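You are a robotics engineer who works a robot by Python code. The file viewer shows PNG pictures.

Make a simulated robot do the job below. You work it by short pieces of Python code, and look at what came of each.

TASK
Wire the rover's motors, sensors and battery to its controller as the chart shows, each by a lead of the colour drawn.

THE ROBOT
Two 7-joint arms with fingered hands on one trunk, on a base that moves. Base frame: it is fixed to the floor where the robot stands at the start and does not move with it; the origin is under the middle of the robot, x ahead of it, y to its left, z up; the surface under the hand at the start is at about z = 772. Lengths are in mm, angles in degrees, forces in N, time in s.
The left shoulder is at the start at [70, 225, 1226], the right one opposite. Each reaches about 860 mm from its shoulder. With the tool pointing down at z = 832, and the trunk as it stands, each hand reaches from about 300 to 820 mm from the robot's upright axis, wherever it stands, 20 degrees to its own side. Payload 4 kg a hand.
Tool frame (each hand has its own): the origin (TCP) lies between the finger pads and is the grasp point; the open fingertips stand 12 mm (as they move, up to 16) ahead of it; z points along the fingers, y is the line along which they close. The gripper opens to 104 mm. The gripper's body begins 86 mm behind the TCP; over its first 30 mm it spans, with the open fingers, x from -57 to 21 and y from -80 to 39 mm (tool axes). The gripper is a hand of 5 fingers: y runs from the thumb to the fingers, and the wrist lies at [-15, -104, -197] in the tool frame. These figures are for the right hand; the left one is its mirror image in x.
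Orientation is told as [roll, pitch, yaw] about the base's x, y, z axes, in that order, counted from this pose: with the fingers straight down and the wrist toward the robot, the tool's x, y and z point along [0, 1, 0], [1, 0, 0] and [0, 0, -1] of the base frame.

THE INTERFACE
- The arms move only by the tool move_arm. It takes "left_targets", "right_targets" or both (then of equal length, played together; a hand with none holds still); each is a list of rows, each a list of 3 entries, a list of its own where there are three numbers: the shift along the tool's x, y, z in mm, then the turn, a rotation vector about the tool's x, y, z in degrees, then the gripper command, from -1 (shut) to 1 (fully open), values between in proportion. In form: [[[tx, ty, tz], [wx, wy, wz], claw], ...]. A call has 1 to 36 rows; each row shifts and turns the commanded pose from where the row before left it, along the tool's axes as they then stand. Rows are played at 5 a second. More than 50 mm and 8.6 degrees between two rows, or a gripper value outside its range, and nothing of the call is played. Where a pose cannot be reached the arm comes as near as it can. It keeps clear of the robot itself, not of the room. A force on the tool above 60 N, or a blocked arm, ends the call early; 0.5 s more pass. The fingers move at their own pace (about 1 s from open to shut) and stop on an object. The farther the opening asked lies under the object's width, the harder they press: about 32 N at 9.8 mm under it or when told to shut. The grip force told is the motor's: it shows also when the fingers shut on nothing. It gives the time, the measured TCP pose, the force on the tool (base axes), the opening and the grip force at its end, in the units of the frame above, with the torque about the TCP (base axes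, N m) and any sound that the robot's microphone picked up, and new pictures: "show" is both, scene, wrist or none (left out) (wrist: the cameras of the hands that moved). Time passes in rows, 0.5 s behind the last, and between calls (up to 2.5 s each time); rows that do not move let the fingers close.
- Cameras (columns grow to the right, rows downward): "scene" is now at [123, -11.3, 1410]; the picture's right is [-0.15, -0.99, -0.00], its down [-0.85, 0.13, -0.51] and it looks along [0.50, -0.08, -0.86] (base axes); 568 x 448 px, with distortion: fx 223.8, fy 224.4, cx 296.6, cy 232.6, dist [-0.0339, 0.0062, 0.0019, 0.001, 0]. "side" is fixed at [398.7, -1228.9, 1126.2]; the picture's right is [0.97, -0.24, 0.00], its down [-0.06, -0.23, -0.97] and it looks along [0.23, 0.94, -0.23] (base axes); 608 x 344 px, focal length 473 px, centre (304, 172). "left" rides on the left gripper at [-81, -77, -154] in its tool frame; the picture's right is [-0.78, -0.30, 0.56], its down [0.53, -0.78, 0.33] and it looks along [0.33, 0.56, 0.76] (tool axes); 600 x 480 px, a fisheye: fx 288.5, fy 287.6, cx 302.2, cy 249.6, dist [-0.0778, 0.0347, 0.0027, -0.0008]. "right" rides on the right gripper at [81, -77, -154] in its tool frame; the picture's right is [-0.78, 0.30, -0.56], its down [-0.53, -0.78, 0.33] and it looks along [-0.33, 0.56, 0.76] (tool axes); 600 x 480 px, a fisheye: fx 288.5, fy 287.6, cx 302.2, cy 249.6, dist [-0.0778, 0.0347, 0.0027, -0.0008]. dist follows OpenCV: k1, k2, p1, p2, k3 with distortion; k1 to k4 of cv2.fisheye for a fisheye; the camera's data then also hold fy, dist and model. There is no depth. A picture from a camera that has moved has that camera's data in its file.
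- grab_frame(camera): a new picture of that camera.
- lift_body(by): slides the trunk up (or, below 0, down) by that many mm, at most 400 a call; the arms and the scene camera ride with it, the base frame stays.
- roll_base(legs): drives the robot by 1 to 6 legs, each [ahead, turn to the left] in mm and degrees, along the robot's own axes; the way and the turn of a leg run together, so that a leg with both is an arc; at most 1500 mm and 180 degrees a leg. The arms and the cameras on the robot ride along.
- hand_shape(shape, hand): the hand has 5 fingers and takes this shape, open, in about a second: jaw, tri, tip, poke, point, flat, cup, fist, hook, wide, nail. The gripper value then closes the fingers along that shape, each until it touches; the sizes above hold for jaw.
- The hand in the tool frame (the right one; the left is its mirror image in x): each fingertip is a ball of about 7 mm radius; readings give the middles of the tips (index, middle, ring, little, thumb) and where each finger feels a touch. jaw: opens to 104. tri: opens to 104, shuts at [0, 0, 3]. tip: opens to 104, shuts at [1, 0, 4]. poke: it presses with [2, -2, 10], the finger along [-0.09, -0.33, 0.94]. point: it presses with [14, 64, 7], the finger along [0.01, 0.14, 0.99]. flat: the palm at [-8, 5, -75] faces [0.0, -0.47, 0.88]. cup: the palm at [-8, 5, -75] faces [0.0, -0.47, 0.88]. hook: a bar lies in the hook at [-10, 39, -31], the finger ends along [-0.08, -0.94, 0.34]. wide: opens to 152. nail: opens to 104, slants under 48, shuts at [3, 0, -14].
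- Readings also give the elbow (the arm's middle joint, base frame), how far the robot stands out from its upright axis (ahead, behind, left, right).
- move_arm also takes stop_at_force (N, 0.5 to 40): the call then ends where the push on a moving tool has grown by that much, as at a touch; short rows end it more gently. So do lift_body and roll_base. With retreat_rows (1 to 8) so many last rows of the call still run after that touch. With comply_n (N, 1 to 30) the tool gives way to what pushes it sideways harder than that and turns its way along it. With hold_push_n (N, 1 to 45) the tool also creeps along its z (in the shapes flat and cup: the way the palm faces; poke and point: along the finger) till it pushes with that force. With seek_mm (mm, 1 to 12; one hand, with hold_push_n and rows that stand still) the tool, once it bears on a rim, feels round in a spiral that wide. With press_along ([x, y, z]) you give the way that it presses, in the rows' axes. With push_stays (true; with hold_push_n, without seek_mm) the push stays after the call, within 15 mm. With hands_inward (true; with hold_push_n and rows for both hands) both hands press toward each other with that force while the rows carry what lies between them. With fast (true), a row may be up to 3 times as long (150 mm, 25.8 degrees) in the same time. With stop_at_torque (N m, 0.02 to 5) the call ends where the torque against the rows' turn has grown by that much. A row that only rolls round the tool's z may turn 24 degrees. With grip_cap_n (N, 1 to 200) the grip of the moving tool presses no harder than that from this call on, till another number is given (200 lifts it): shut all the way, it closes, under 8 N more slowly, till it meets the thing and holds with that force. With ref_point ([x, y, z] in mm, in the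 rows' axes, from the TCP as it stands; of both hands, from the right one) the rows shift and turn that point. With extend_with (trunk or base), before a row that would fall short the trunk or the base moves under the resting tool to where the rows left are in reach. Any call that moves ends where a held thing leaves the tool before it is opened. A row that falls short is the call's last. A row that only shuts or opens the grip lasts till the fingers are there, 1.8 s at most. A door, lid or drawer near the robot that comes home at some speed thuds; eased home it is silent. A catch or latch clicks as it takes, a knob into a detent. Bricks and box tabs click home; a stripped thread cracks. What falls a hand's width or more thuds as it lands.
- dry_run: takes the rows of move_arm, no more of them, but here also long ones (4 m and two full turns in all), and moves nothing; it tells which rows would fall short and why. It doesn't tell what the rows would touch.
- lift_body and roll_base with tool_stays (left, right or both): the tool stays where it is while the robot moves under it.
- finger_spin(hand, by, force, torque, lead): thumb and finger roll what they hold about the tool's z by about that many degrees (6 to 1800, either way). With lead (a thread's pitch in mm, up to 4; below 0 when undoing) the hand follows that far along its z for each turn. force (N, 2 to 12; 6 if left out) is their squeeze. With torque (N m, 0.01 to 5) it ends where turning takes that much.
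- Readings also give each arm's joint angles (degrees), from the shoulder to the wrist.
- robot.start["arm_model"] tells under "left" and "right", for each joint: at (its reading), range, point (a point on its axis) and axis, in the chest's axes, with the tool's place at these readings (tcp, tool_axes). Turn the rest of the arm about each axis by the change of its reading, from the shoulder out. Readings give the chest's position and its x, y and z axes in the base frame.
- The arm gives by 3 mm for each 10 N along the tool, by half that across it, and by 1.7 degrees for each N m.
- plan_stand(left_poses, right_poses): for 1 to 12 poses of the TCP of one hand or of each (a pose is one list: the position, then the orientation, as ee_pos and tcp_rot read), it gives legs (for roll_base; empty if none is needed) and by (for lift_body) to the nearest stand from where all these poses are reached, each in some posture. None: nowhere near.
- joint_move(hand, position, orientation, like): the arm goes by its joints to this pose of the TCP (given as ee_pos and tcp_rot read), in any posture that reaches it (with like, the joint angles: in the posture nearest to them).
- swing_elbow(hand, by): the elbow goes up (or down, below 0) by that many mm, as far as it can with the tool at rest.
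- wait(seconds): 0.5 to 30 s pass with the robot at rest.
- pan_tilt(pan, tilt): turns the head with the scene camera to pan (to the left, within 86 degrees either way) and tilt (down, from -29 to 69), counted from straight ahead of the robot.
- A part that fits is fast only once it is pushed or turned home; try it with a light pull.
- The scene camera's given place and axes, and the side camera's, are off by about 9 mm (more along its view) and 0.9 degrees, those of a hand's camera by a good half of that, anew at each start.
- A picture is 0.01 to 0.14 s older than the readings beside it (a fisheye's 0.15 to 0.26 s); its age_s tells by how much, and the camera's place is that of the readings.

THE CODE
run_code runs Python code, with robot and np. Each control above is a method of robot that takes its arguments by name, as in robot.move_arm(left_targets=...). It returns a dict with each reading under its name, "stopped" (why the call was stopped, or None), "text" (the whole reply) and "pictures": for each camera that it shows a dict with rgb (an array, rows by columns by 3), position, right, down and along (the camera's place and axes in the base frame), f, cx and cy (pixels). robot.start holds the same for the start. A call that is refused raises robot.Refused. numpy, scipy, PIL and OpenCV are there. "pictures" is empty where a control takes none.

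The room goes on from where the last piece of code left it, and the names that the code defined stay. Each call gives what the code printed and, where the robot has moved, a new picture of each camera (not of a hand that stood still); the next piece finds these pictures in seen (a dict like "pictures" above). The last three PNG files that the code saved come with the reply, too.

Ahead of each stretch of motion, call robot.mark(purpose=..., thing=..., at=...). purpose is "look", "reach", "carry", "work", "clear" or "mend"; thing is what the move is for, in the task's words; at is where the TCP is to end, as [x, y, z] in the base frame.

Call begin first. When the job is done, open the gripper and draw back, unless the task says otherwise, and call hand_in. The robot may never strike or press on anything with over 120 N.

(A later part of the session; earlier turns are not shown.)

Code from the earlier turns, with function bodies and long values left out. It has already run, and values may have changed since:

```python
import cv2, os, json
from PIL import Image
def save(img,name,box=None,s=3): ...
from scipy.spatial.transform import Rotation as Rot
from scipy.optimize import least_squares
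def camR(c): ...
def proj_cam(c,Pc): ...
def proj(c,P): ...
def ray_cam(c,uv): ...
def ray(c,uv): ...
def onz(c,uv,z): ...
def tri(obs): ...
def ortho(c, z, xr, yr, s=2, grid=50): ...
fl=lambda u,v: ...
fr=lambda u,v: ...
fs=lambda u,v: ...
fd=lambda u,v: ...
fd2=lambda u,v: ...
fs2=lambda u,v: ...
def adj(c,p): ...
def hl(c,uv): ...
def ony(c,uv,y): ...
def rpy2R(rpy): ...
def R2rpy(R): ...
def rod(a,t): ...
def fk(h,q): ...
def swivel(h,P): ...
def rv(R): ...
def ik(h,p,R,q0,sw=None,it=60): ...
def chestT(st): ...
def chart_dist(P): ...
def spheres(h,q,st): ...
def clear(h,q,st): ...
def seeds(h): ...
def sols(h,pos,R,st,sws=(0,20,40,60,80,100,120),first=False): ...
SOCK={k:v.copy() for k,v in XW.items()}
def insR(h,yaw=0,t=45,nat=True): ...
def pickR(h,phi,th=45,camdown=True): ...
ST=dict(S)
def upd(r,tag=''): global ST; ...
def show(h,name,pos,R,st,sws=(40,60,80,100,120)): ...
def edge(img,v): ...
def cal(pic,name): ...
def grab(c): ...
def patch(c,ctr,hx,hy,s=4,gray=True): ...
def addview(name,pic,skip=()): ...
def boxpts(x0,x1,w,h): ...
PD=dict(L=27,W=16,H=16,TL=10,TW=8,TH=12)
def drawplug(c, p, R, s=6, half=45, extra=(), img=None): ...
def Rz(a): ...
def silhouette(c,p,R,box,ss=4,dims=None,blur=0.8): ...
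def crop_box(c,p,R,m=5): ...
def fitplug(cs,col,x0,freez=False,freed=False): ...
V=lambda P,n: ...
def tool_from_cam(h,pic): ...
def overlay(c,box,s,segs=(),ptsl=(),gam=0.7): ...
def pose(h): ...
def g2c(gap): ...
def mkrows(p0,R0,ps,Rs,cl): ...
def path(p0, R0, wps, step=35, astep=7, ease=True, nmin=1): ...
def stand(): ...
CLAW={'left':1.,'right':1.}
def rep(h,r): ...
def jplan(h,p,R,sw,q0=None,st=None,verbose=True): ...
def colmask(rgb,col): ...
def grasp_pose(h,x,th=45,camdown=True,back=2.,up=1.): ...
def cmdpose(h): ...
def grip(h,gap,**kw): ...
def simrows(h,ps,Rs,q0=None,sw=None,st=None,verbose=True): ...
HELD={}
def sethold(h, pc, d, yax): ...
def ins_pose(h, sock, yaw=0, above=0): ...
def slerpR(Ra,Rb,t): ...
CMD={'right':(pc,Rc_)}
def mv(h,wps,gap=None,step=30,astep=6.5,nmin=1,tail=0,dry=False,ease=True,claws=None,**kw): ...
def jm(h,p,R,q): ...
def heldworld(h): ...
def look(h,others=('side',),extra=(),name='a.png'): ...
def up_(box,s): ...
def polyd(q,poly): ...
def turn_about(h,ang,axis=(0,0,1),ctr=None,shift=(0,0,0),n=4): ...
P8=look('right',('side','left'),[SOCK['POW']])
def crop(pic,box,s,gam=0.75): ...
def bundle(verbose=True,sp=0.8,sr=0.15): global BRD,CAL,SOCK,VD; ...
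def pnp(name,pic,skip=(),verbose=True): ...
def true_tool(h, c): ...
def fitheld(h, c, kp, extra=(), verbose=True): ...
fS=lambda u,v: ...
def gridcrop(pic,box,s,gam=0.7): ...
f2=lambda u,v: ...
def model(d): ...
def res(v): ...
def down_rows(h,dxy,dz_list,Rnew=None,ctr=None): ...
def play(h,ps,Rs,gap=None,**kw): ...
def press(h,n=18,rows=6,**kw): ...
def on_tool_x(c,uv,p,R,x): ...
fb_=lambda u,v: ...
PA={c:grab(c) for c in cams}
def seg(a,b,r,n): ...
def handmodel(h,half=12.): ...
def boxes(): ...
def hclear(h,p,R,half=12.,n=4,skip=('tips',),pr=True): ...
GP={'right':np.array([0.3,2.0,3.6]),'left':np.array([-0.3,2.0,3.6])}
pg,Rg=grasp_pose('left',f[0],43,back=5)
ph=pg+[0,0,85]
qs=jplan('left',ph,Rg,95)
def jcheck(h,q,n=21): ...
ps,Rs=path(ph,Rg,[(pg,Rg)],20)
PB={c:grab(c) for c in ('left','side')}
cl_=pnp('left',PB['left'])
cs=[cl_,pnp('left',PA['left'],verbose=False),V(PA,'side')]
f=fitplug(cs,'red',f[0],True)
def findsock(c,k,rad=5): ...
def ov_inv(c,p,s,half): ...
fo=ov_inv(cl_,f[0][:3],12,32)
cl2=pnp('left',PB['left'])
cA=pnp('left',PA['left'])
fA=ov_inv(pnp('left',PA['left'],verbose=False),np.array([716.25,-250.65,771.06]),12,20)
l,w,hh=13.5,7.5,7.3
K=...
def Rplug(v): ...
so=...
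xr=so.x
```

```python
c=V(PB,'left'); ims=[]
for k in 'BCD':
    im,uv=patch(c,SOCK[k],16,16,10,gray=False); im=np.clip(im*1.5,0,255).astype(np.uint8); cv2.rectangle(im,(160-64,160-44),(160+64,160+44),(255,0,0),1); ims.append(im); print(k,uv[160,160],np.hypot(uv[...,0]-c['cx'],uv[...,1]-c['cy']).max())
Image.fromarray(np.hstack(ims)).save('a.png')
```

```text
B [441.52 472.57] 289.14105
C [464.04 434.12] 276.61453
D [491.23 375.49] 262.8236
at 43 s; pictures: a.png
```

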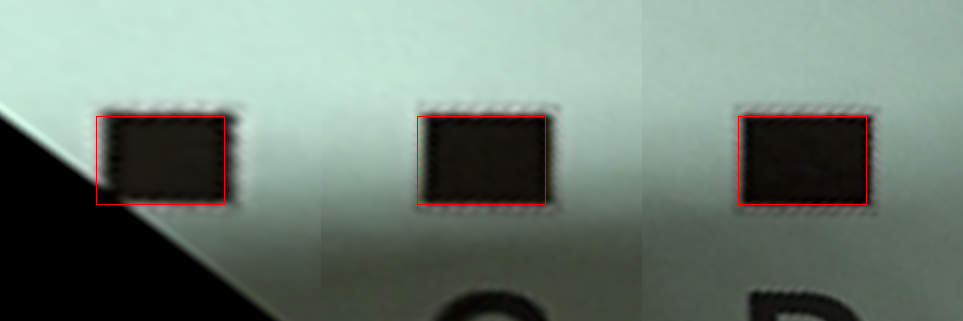

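```python
def findsock(c,k,rad=5,thr=0.86):
    ctr=SOCK[k]; s=4; hx,hy=(7,9) if k not in('POW','BAT') else (6,6)
    if ((ctr-c['position'])@c['along'])<20: return None
    im,uv=patch(c,ctr,hx+rad,hy+rad,s); H,W=c['rgb'].shape[:2]; ui=uv[(rad-1)*s:-(rad-1)*s,(rad-1)*s:-(rad-1)*s]
    if ui[...,0].min()<1 or ui[...,1].min()<1 or ui[...,0].max()>W-2 or ui[...,1].max()>H-2: return None
    if c.get('model')=='fisheye' and np.hypot(ui[...,0]-c['cx'],ui[...,1]-c['cy']).max()>303: return None
    mmpx=2*(hx+rad)/np.linalg.norm(uv[0,uv.shape[1]//2]-uv[-1,uv.shape[1]//2]); mmpy=2*(hy+rad)/np.linalg.norm(uv[uv.shape[0]//2,0]-uv[uv.shape[0]//2,-1])
    X,Y=np.meshgrid(np.arange(-(hx+rad)*s,(hx+rad)*s+1)/s,np.arange(-(hy+rad)*s,(hy+rad)*s+1)/s,indexing='ij')
    T=((np.abs(X)<=4.5)&(np.abs(Y)<=6.5)) if k not in('POW','BAT') else (np.hypot(X,Y)<=3.2)
    T=cv2.GaussianBlur(T.astype(np.float32),(0,0),sigmaX=0.7*mmpy*s,sigmaY=0.7*mmpx*s)
    sg=max(2.0,1.6*max(mmpx,mmpy))*s; hp=lambda a:cv2.GaussianBlur(a,(0,0),1.5)-cv2.GaussianBlur(a,(0,0),sg)
    T=hp(T)[rad*s:-rad*s,rad*s:-rad*s]; im=hp(np.sqrt(np.maximum(im,0)+20))
    m=np.abs(cv2.matchTemplate(im,np.ascontiguousarray(T),cv2.TM_CCOEFF_NORMED)); i,j=np.unravel_index(m.argmax(),m.shape)
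    if m[i,j]<thr or i in(0,m.shape[0]-1) or j in(0,m.shape[1]-1): return None
    di=0.5*(m[i-1,j]-m[i+1,j])/(m[i-1,j]-2*m[i,j]+m[i+1,j]); dj=0.5*(m[i,j-1]-m[i,j+1])/(m[i,j-1]-2*m[i,j]+m[i,j+1])
    p=ctr+[rad-(i+di)/s,rad-(j+dj)/s,0]
    return proj(c,p)[0],p-ctr,m[i,j]
cl2=pnp('left',PB['left']); cA=pnp('left',PA['left']); pnp('right',P8['right'])
def grasp6(h,x6,th,back=2.,up=0.5,camdown=True,dphi=0):
    R=pickR(h,x6[5]+dphi,th,camdown); d=Rplug(x6[3:])[:,0]
    return np.array(x6[:3])-back*d+[0,0,up]-R@GP[h],R
for th,dp in ((45,0),(45,3),(44,3)):
    pg,Rg=grasp6('left',xr,th,6.5,1.0,dphi=dp); hclear('left',pg,Rg,20)
pg,Rg=grasp6('left',xr,45,6.5,1.0,dphi=2)
def sethold_from(h,x6,pg,Rg):
    Rw=Rplug(x6[3:]); d=Rg.T@Rw[:,0]; d[1]=0; pc=Rg.T@(x6[:3]-pg); pc[1]=GP[h][1]; sethold(h,pc,d,[0,1,0])
sethold_from('left',xr,pg,Rg); print(HELD['left'])
for psi in (-10,-20,-30):
    p,R=ins_pose('left','BAT',psi,-2); print(psi,R2rpy(R),end=' '); hclear('left',p,R); hclear('left',p+[0,0,25],R,n=1)
```

```text
pnp left ['C', 'D'] [-0.24  0.02 -0.12 -0.14 -0.01 -0.  ] res 0.03
pnp left ['A', '1', '2', '3', '4', 'BAT', 'DRIVE', 'STEER', 'PUSH'] [-0.59 -0.27 -0.08 -0.04  0.06  0.01] res 0.16
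pnp right ['A', 'B', 'C', 'D', '1', '2', 'BAT', 'DRIVE', 'STEER', 'EDGE', 'RANGE'] [-0.15 -0.37  0.17 -0.12 -0.37 -0.5 ] res 0.07
cam/ctrl 2, index/table 10, thumb/table 10, cam/PUSHbox 10
cam/PUSHbox 4, cam/ctrl 6, index/table 10, thumb/table 10
cam/PUSHbox 7, cam/ctrl 7, thumb/table 10, index/table 10
(array([3.35, 2.  , 9.13]), array([[ 0.67,  0.  , -0.74],
       [ 0.  ,  1.  ,  0.  ],
       [ 0.74,  0.  ,  0.67]]))
-10 [-42.11   0.   -10.  ] ring/ctrl 1, little/ctrl 2, index/ctrl 4, middle/ctrl 8
cam/chart 5
-20 [-42.11   0.   -20.  ] little/ctrl -1, ring/ctrl 1, index/ctrl 4, middle/ctrl 8
cam/chart 22
-30 [-42.11   0.   -30.  ] little/ctrl -1, ring/ctrl 1, index/ctrl 4, middle/ctrl 8
little/ctrl 24
at 43 s; pictures: none, as the robot has not moved
```

```python
pg,Rg=grasp6('left',xr,44.5,6.5,1.0,dphi=2.5)
r=mv('left',[(pg+[0,0,20],Rg)],gap=36,step=18); print(r['left_fingertips'])
err=pose('left')[0]-CMD['left'][0]; print('err',err)
r=mv('left',[(pg-err*0.7,Rg)],step=5,stop_at_force=4); print(r['left_fingertips'])
PC={c:grab(c) for c in ('left','side')}
c=pnp('left',PC['left']); p,R=true_tool('left',c); tips=[p+R@np.array(t) for t in r['left_fingertips']]; print('pinch rel plug',Rplug(xr[3:]).T@((tips[0]+tips[4])/2-xr[:3]))
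Image.fromarray(np.hstack(drawplug(c,xr[:3],Rplug(xr[3:]),6,60,extra=tips))).save('a.png')
```

```text
t 44.9 stop: None | pos [ 708.1 -257.5  792.8] rpy [ 44.5   0.1 -36.9] F [-0.2, 0.0, -0.2] gap 35.2 0.1
   q [41.8, 10.7, -96.5, 79.7, -13.9, -76.7, 46.4] sw 94 clear 76/116 chest z 1309.9
    left joints allow a turn about the tool's z of : [120.0, -60.0]
[[-1.1, 21.9, 3.9], [9.1, -3.8, -47.3], [24.6, -6.8, -56.0], [36.5, -8.7, -62.0], [0.0, -24.9, 3.3]]
err [-1.47 -0.55 -0.74]
t 46.3 stop: None | pos [ 710.3 -257.   773.3] rpy [ 44.5   0.2 -36.9] F [-0.3, -0.1, -0.6] gap 35.2 0.1
   q [40.6, 9.5, -96.7, 75.3, -15.1, -73.9, 47.9] sw 93 clear 69/113 chest z 1309.9
    left joints allow a turn about the tool's z of : [120.0, -50.0]
[[-0.8, 24.5, 4.3], [9.5, -3.9, -47.4], [25.2, -7.1, -54.5], [37.1, -7.6, -61.9], [-0.3, -26.3, 3.3]]
pnp left [] [0. 0. 0. 0. 0. 0.] 
pinch rel plug [-6.33  2.24  0.59]
at 46 s; pictures: scene, left, side, a.png
```

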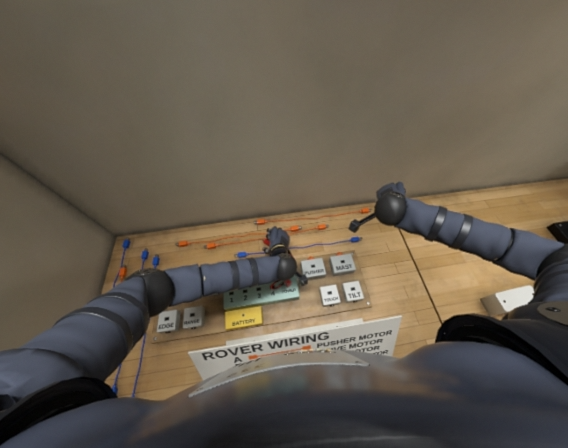

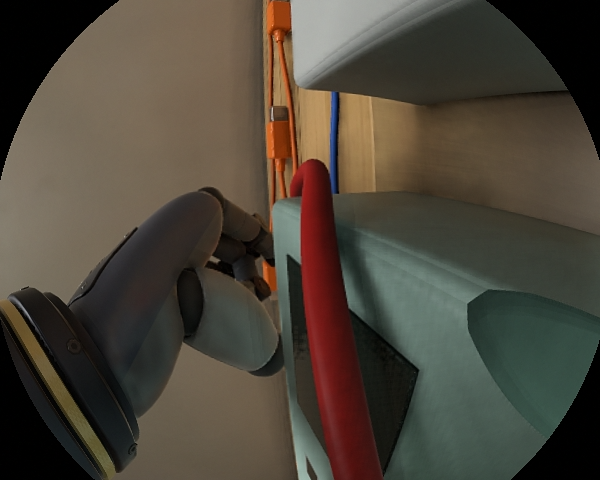

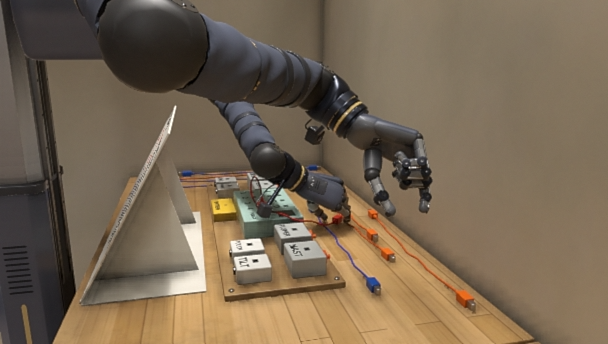

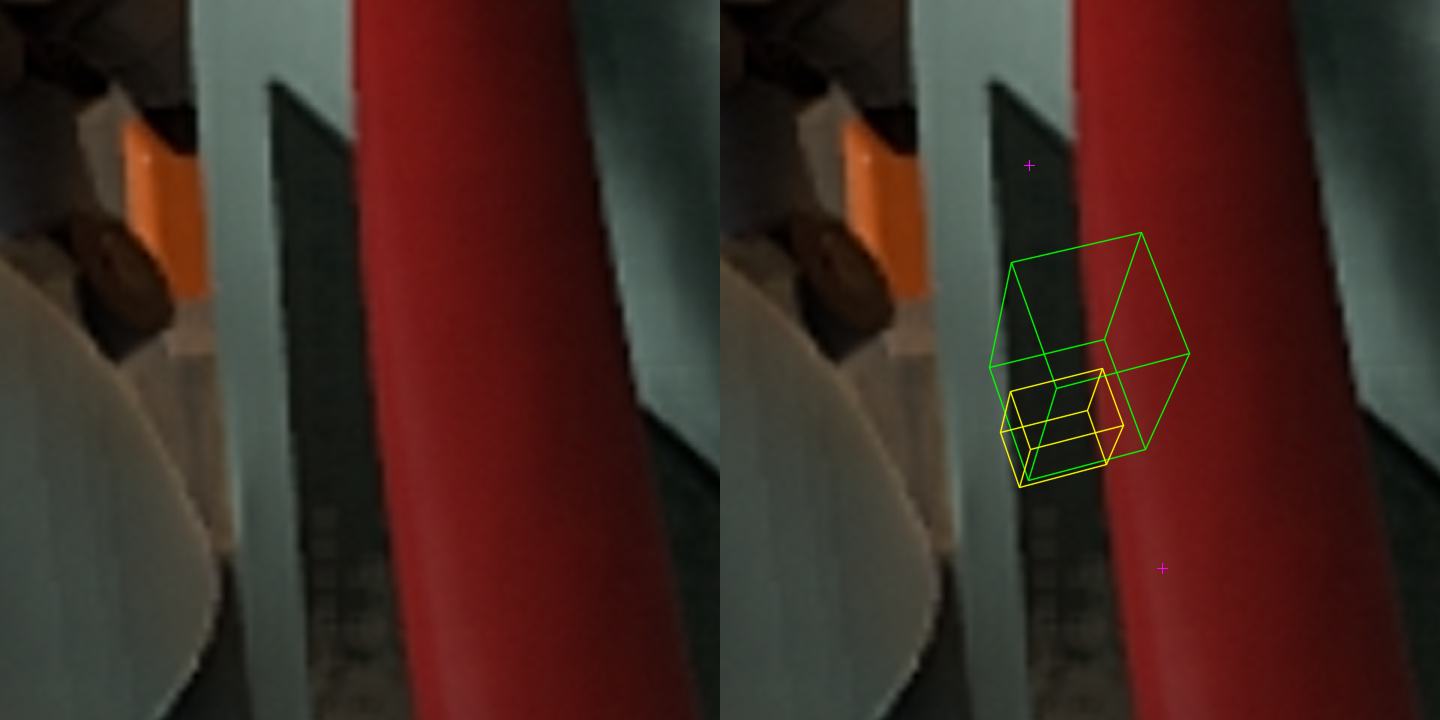

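```python
r=grip('left',0)
def check(h,wps,half=12.,step=30,astep=6.5,skipfirst=2):
    o=mv(h,wps,step=step,astep=astep,dry=True); ps,Rs=path(*CMD[h],wps,step,astep)
    w=[hclear(h,p,R,half,pr=False) for p,R in zip(ps,Rs)]; i=skipfirst+int(np.argmin([a[1] for a in w[skipfirst:]])); print('hand min',w[i],'row',i,'of',len(w))
    oth='left' if h=='right' else 'right'; Co,ro,_=spheres(oth,ST[oth+'_joint angles'],stand()); dm=1e9
    for q,*_ in o: C,r_,_=spheres(h,q,stand()); dm=min(dm,(np.linalg.norm(C[:,None]-Co[None],axis=2)-r_[:,None]-ro[None]).min())
    print('other arm %.0f'%dm); return o
p,R=CMD['left']; pi_,Ri=ins_pose('left','BAT',-25,22)
wps=[(p+[0,0,45],R),(np.array([680,-205,905.]),slerpR(R,Ri,0.25)),(np.array([570,-80,965.]),slerpR(R,Ri,0.7)),(np.array([475,-35,950.]),Ri)]
o=check('left',wps)
ps,Rs=path(*wps[-1],[(pi_+[-5,25,40],Ri),(pi_,Ri),(pi_-[0,0,24],Ri)]); simrows('left',ps,Rs,o[-1][0]);
```

```text
t 48.0 stop: None | pos [ 710.4 -257.1  773.5] rpy [ 44.5   0.2 -36.9] F [0.4, -0.1, 0.8] gap 9.5 32.1
   q [40.6, 9.5, -96.7, 75.3, -15.1, -73.9, 47.9] sw 93 clear 69/113 chest z 1309.9
    left_mean force : [-0.07, 0.03, -0.09]
    left_touch : [[-0.4, 10.1, 3.6], None, None, None, [-0.6, -6.1, 1.6]]
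    right_mean force : [0.01, -0.08, -0.17]
    left joints allow a turn about the tool's z of : [120.0, -50.0]
   tips [0.0, 14.4, 4.0] [-0.5, -10.4, 1.2]
n 17 ok False end [ 41.  94. -95. 123. 163. -19. -65.] sw 95 clear min [75. -9.] end [122.  -9.] maxstep 38.0 min|j6| 13.0
every row is in reach
hand min (('cam', 'POWrelief'), np.float64(55.416470694297196)) row 2 of 17
other arm 136
n 7 ok False end [ 16.  64. -80. 110. 157.  -2. -70.] sw 90 clear min [22. -8.] end [28. 36.] maxstep 18.0 min|j6| 0.0
at 48 s; pictures: scene, left, side
```

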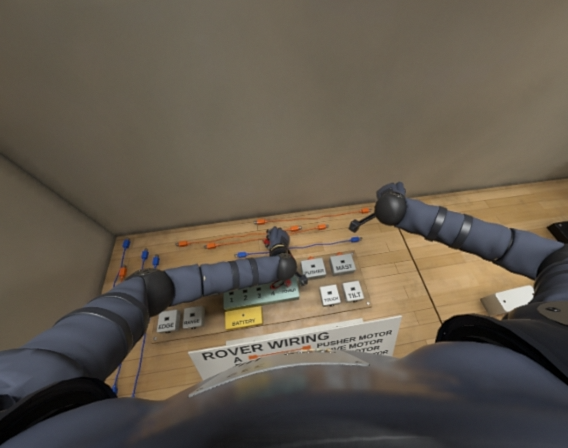

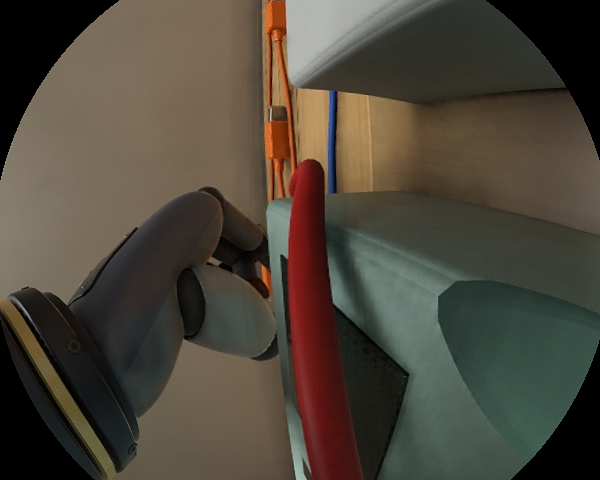

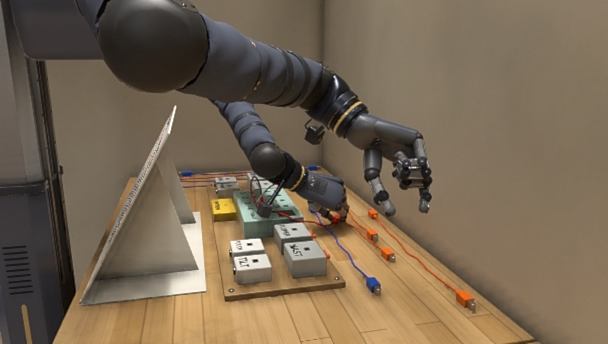

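```python
for psi in (-15,-25,-35):
    pi_,Ri=ins_pose('left','BAT',psi,0)
    for sw,q,a,b in sols('left',pi_,Ri,stand(),(30,45,60,75)): print(psi,sw,q.round(),round(a),round(b))
pi_,Ri=ins_pose('left','BAT',-30,22)
p1=p+[-8,12,110]; R1=slerpR(R,Ri,0.1)
o=check('left',[(p+[0,0,45],R),(p1,R1)])
pf=np.array([490,-45,945.]); Rf=rpy2R([-28,0,-32])
qs=jplan('left',pf,Rf,55,q0=o[-1][0])
ps,Rs=path(pf,Rf,[(pi_+[-3,25,40],Ri),(pi_,Ri),(pi_-[0,0,24],Ri)]); oo=simrows('left',ps,Rs,qs[0]); print([x[0].round().tolist() for x in oo]); print([round(hclear('left',a,b,pr=False)[1]) for a,b in zip(ps,Rs)])
```

```text
-15 30 [-35.  26.  -6. 113.  70. -41. -14.] 12 175
-15 45 [-32.  38. -17. 113.  72. -29.  -7.] 12 120
-15 60 [-25.  50. -30. 113.  70. -17.   4.] 12 77
-15 75 [-12.  59. -50. 113.  40.  -6.  42.] 13 47
-25 30 [-29.  27.  -6. 110.  74. -51. -21.] 27 171
-25 45 [-26.  39. -17. 110.  80. -39. -16.] 27 118
-25 60 [-20.  50. -31. 110.  85. -26. -13.] 27 76
-25 75 [ -6.  59. -51. 110.  92. -13. -12.] 27 47
-35 30 [-24.  28.  -8. 107.  77. -60. -26.] 43 169
-35 45 [-20.  39. -19. 107.  84. -48. -23.] 43 118
-35 60 [-13.  50. -33. 107.  92. -36. -22.] 43 77
-35 75 [  1.  58. -54. 107. 103. -23. -26.] 43 50
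n 5 ok True end [ 47.  20. -89. 101.  -3. -82.  41.] sw 90 clear min [ 75. 112.] end [111. 113.] maxstep 7.0 min|j6| 76.0
every row is in reach
hand min (('cam', 'POWrelief'), np.float64(50.97644095659854)) row 2 of 5
other arm 129
[-41.  59.  12. 129.  85. -48. -10.] min clear [66. 37.] tcp [[703, -245, 884], [621, -218, 832], [558, -181, 821], [519, -130, 841], [498, -78, 885], [490, -45, 945]]
[-41.  59.  12. 129. -95.  48. 170.] min clear [69. 37.] tcp [[703, -245, 884], [728, -267, 920], [729, -225, 978], [677, -175, 1008], [587, -128, 987], [490, -45, 945]]
n 7 ok True end [-23.  39. -18. 108.  82. -43. -20.] sw 45 clear min [31. 41.] end [ 36. 117.] maxstep 7.0 min|j6| 43.0
[[-39.0, 58.0, 8.0, 129.0, 84.0, -47.0, -9.0], [-36.0, 55.0, 1.0, 127.0, 83.0, -45.0, -9.0], [-33.0, 51.0, -5.0, 124.0, 83.0, -45.0, -10.0], [-29.0, 47.0, -10.0, 120.0, 85.0, -45.0, -13.0], [-26.0, 43.0, -15.0, 116.0, 81.0, -44.0, -13.0], [-24.0, 40.0, -17.0, 111.0, 81.0, -43.0, -18.0], [-23.0, 39.0, -18.0, 108.0, 82.0, -43.0, -20.0]]
[111, 94, 72, 56, 41, 12, -1]
at 48 s; pictures: scene, side
```

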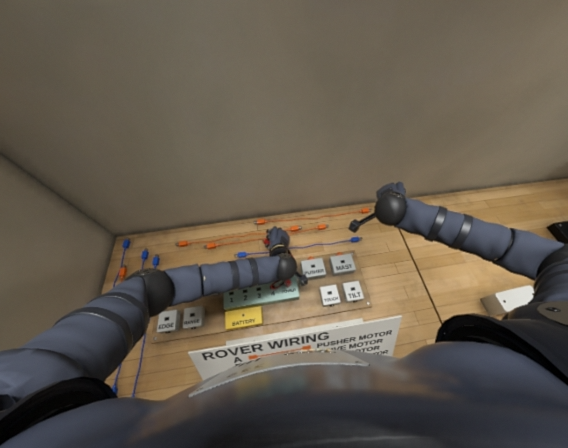

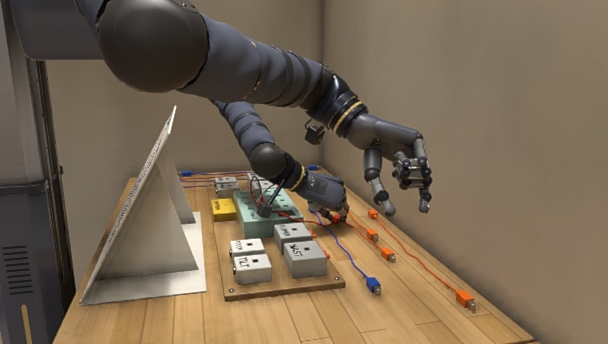

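```python
p1=np.array([640,-165,955.]); R1=rpy2R([8,0,-35]); wps=[(p+[0,0,45],R),(np.array([695,-235,890.]),slerpR(R,R1,0.4)),(p1,R1)]
o=check('left',wps)
qs=jplan('left',pf,Rf,55,q0=o[-1][0])
```

```text
n 9 ok True end [ 46.  49. -74. 127.  27. -68.  42.] sw 82 clear min [75. 88.] end [130.  88.] maxstep 8.0 min|j6| 68.0
every row is in reach
hand min (('cam', 'POWrelief'), np.float64(57.65264630203996)) row 2 of 9
other arm 134
[-41.  59.  12. 129.  85. -48. -10.] min clear [98. 37.] tcp [[640, -165, 955], [596, -163, 936], [560, -148, 927], [531, -120, 926], [508, -85, 932], [490, -45, 945]]
[-41.  59.  12. 129. -95.  48. 170.] min clear [110.  37.] tcp [[640, -165, 955], [696, -195, 1021], [696, -185, 1085], [645, -171, 1092], [570, -137, 1030], [490, -45, 945]]
at 48 s; pictures: scene, side
```

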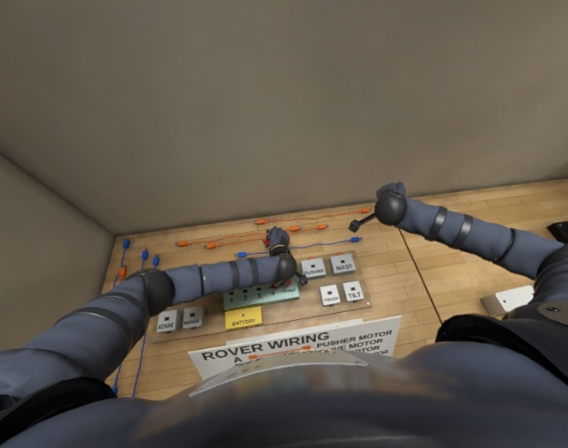

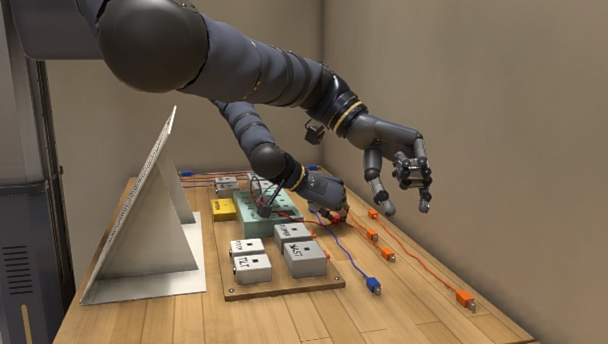

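```python
robot.mark(purpose='carry',thing='red lead',at=pi_.tolist())
r=mv('left',wps)
save(grab('side')['rgb'],'a.png',(190,90,400,260),6)
```

```text
t 50.3 stop: None | pos [ 639.8 -167.5  955.5] rpy [  8.  -0. -35.] F [-0.2, 0.6, 0.1] gap 9.5 32.0
   q [47.0, 48.7, -75.1, 127.3, 26.5, -68.4, 42.8] sw 83 clear 129/89 chest z 1309.4
    left_touch : [[-0.4, 11.0, 3.9], None, None, None, [-1.1, -5.4, 3.6]]
    left joints allow a turn about the tool's z of : [230.0, -60.0]
at 50 s; pictures: scene, left, side, a.png
```

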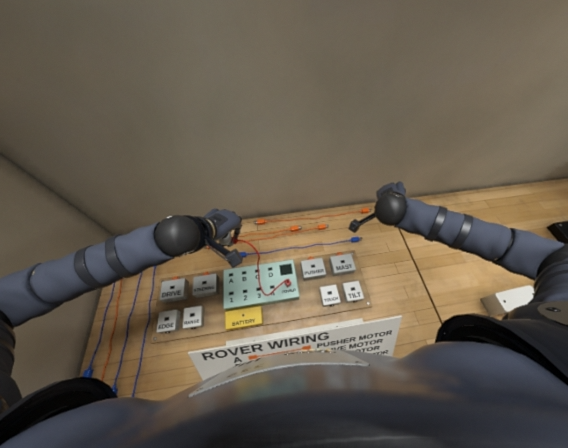

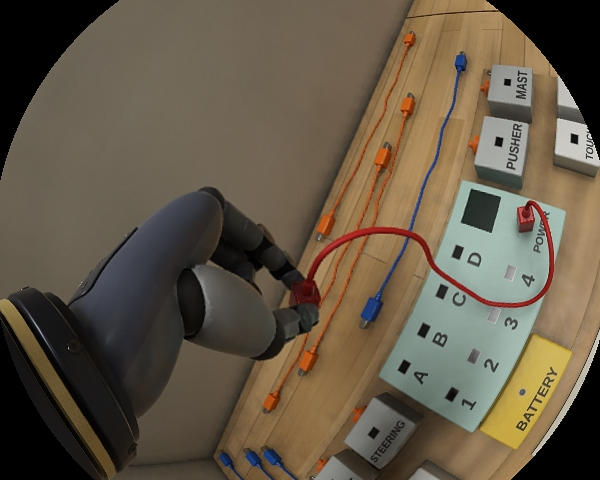

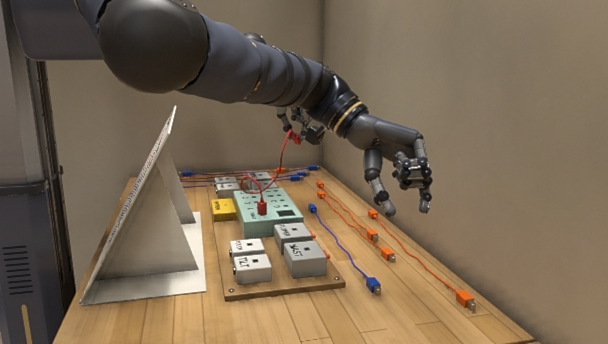

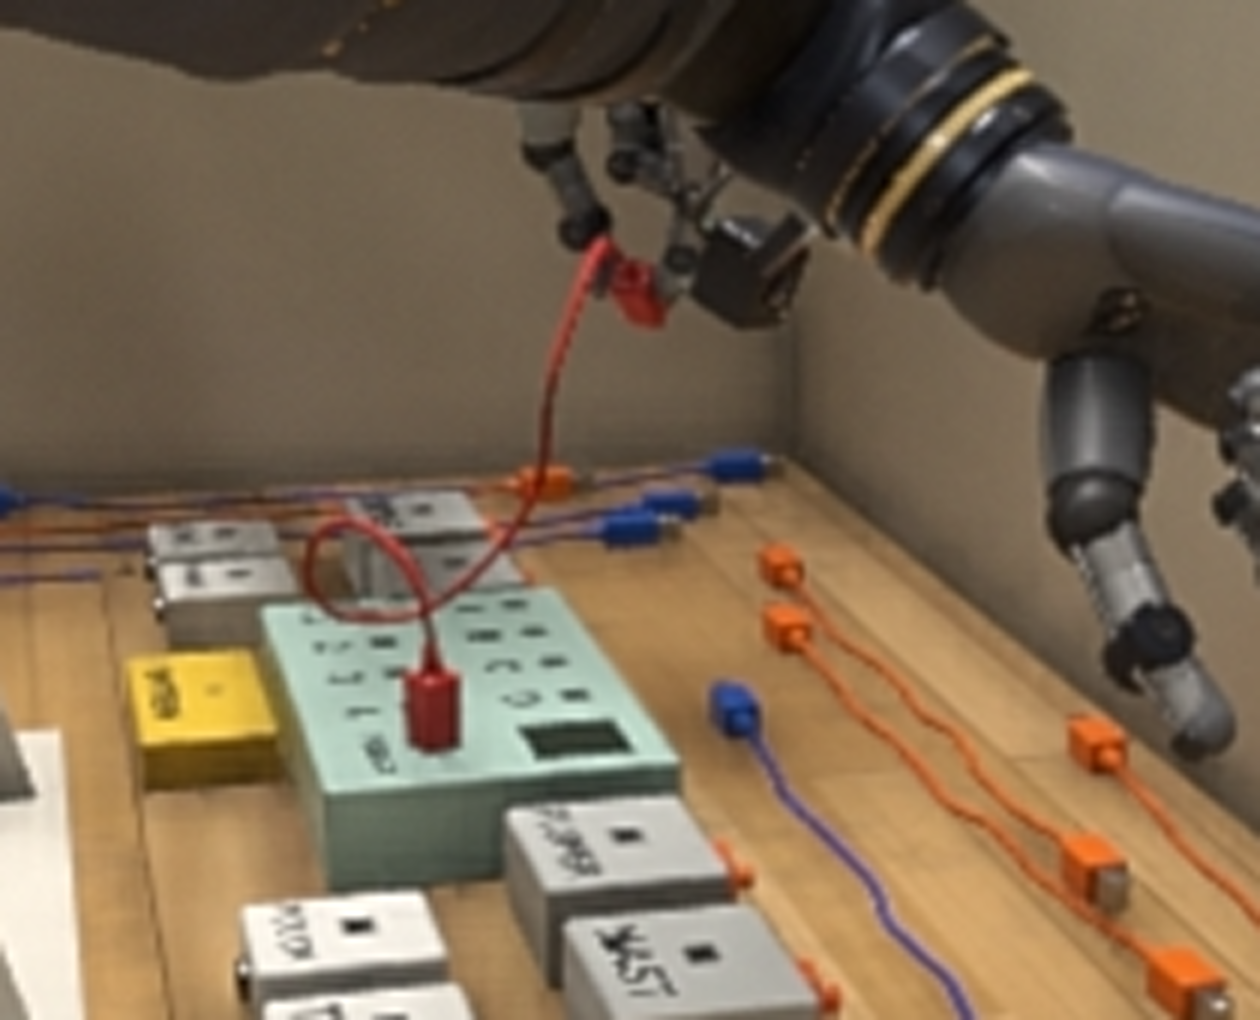

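```python
pf=np.array([485,-55,940.]); qs=jplan('left',pf,Rf,52)
r=jm('left',pf,Rf,qs[0])
PD_=look('left',('side',))
save(PD_['side']['rgb'],'b.png',(170,90,380,260),6)
Image.fromarray(crop(PD_['left'],(280,268,330,318),16,0.6)).save('c.png')
```

```text
[-39.  55.  10. 130.  81. -50.  -9.] min clear [94. 48.] tcp [[638, -167, 956], [595, -170, 938], [560, -159, 930], [530, -133, 927], [506, -97, 931], [485, -55, 940]]
t 53.9 stop: None | pos [486.4 -56.  940.1] rpy [-28.1  -0.1 -32.1] F [0.7, 0.2, -0.5] gap 9.5 32.6
   q [-39.2, 55.4, 10.0, 129.9, 81.4, -49.9, -9.1] sw 52 clear 105/47 chest z 1309.3
    left_touch : [[0.2, 10.7, 3.7], None, None, None, [-0.9, -4.9, 2.4]]
at 54 s; pictures: scene, left, side, a.png, b.png, c.png
```

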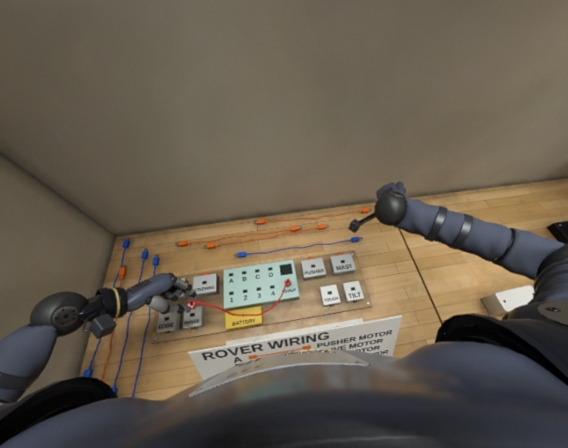

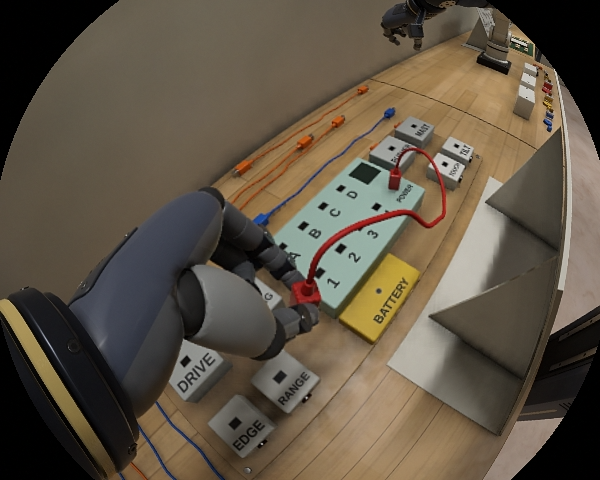

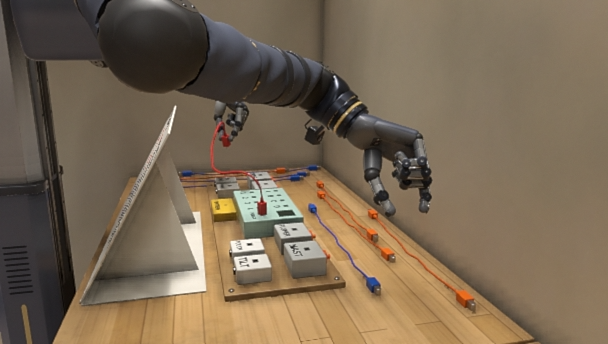

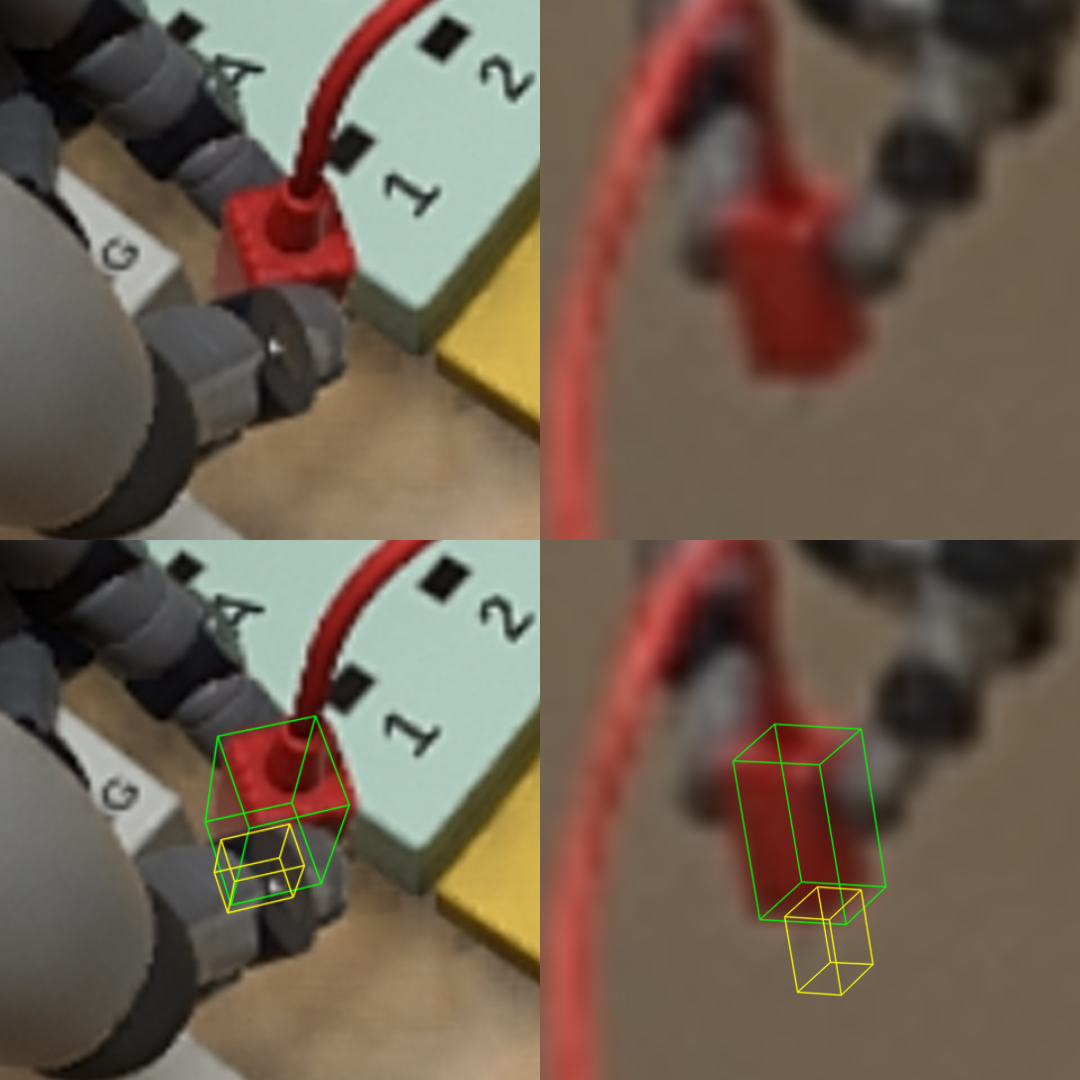

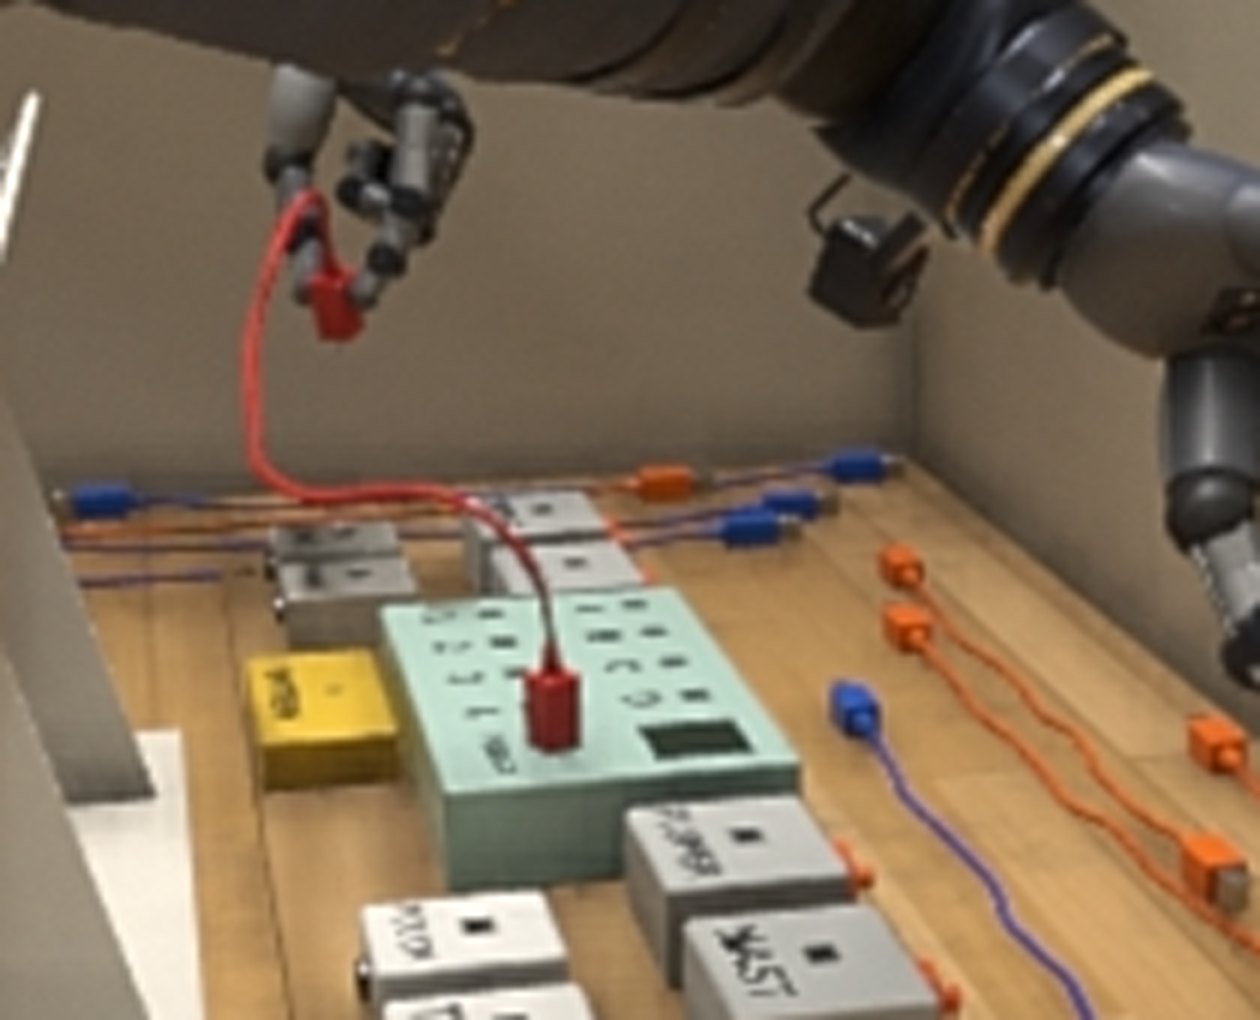

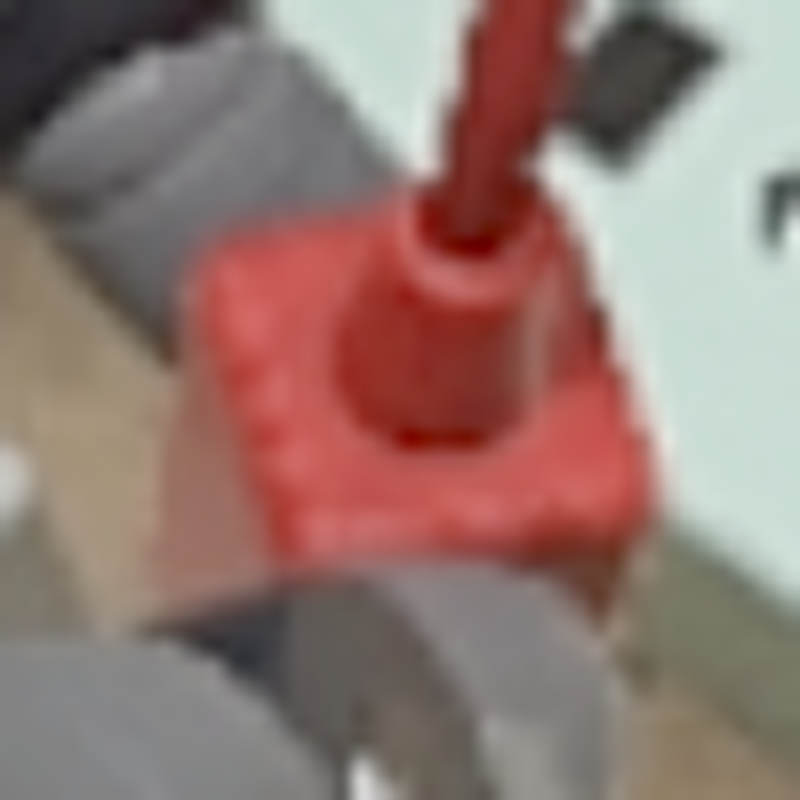

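```python
def kpfit(h,pic,box,pts_,c=None,show_=True,extra=()):
    # pts_: corners of the back face: index/inner, index/camera side, thumb/camera side, thumb/inner; relief base, relief top, front corner (index/inner)
    c=c or pnp(h,pic); f=up_(box,16); l,w,hh=13.5,7.5,7.3; s=-1 if h=='left' else 1
    X=[(-l,w,s*hh),(-l,w,-s*hh),(-l,-w,-s*hh),(-l,-w,s*hh),(-l,0,0),(-l-10.3,0,0),(l,w,s*hh)]; sg=[.6,.9,.6,.6,.6,.5,.8]
    pw,Rw=fitheld(h,c,[(f(*u),x,g) for u,x,g in zip(pts_,X,sg) if u is not None],extra)
    print('held',HELD[h][0],HELD[h][1][:,0],HELD[h][1][:,1])
    if show_: Image.fromarray(drawplug(c,pw,Rw,12,26)[1]).save('k.png')
    return c
c=kpfit('left',PD_['left'],(280,268),[(185,245),(555,180),(662,515),(285,580),(440,355),(470,232),(150,570)])
def poserr(h,c):
    # true pose minus commanded pose
    pt,Rt=true_tool(h,c); return pt-CMD[h][0],np.degrees(rv(Rt@CMD[h][1].T))
print(poserr('left',c))
pi_,Ri=ins_pose('left','BAT',-30,20); print(R2rpy(Ri)); hclear('left',*ins_pose('left','BAT',-30,-2))
o=check('left',[(pi_+[-6,25,40],Ri),(pi_,Ri)],step=25)
```

```text
pnp left ['B', 'C', 'D', '2', '4', 'BAT', 'DRIVE', 'PUSH', 'MAST', 'EDGE', 'RANGE', 'TOUCH', 'TILT'] [ 0.23  0.33  0.29 -0.08  0.23  0.04] res 0.07
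held change [-0.49 -1.03  0.78  2.78  0.94 -1.81] res [ 1.9  0.  -0.1  0.7 -0.3 -1.   1.3 -1.1 -1.1  2.1 -0.5  0.3 -0.2 -0.3]
held [2.44 0.97 9.29] [ 0.68 -0.03  0.73] [-0.01  1.    0.06]
(array([ 0.56, -1.28, -0.49]), array([-0.16,  0.15, -0.28]))
[-43.1   -1.79 -27.2 ]
little/ctrl -2, ring/ctrl 1, index/ctrl 3, middle/ctrl 8
n 7 ok True end [-28.  37. -13. 112.  82. -44. -19.] sw 42 clear min [26. 53.] end [ 26. 123.] maxstep 4.0 min|j6| 44.0
every row is in reach
hand min (('little', 'ctrl'), np.float64(19.69493875197884)) row 6 of 7
other arm 356
at 54 s; pictures: scene, side, k.png
```

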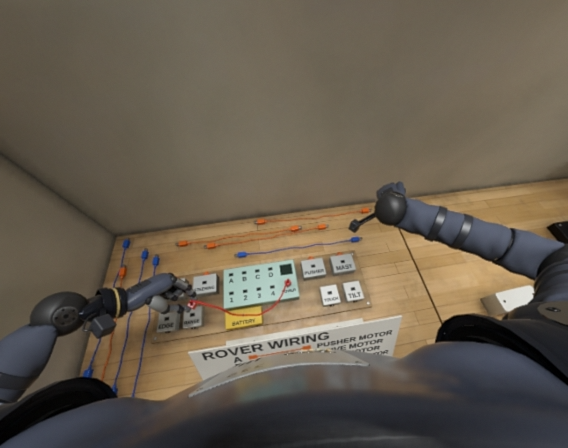

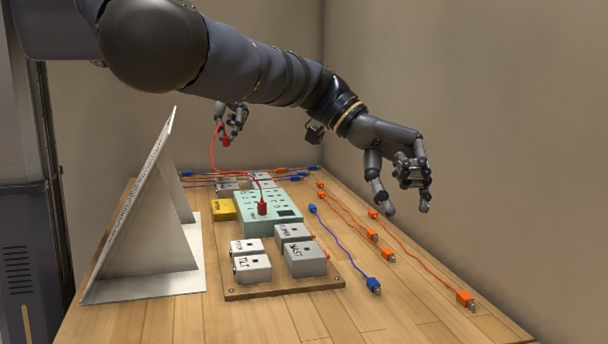

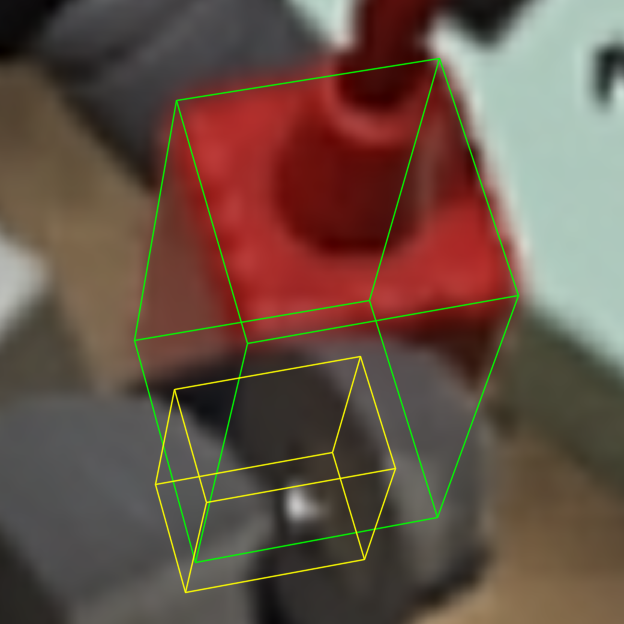

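```python
def ins_pose(h,sock,yaw=0,above=0,upr=0.):
    pc,Rp=HELD[h]; y=Rz(yaw)[:,0]; d=np.array([0,0,-1.]); Rw=np.array([d,y,np.cross(d,y)]).T; R=Rw@Rp.T
    p=SOCK[sock]+[0,0,PD['L']/2]-R@pc
    if upr:
        ax=np.cross(R[:,2],d); ax/=np.linalg.norm(ax); Q=Rot.from_rotvec(np.radians(upr)*ax).as_matrix(); c=SOCK[sock]+[0,0,-7]; p=c+Q@(p-c); R=Q@R
    return p+[0,0,above],R
hclear('left',*ins_pose('left','BAT',-30,-2,4))
pi_,Ri=ins_pose('left','BAT',-30,17,4); e=poserr('left',c)[0]; pi_=pi_-e
r=mv('left',[(pi_+[-6,25,42],Ri),(pi_,Ri)],step=25)
PE=look('left',('side',),[SOCK['BAT']]); c=pnp('left',PE['left'])
def tiperr(h,c,sock,tl=13):
    pt,Rt=true_tool(h,c); pw=pt+Rt@HELD[h][0]; Rw=Rt@HELD[h][1]; e=pw+Rw[:,0]*(13.5+tl)-SOCK[sock]
    print('tip-socket',e,'axis',Rw[:,0],'yaw %.1f'%np.degrees(np.arctan2(Rw[1,1],Rw[0,1]))); return e,Rw
e,Rw=tiperr('left',c,'BAT',9)
```

```text
little/ctrl 2, ring/ctrl 4, index/ctrl 4, middle/ctrl 10
t 55.6 stop: None | pos [ 471.1 -152.   835.5] rpy [-39.3  -1.5 -27.1] F [-0.9, 0.4, -0.1] gap 9.5 31.3
   q [-28.2, 37.8, -13.8, 114.8, 74.5, -42.1, -15.0] sw 42 clear 14/122 chest z 1309.3
    left_touch : [[-0.1, 10.3, 4.0], None, None, None, [-0.9, -5.9, 1.5]]
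    left joints allow a turn about the tool's z of : [180.0, -100.0]
pnp left ['C', 'D', '3', '4', 'MAST', 'TOUCH', 'TILT'] [ 0.07 -0.57 -0.75 -0.02  0.25  0.15] res 0.07
tip-socket [ 0.13  0.81 10.43] axis [ 0.03  0.06 -1.  ] yaw -30.0
at 56 s; pictures: scene, left, side, a.png
```

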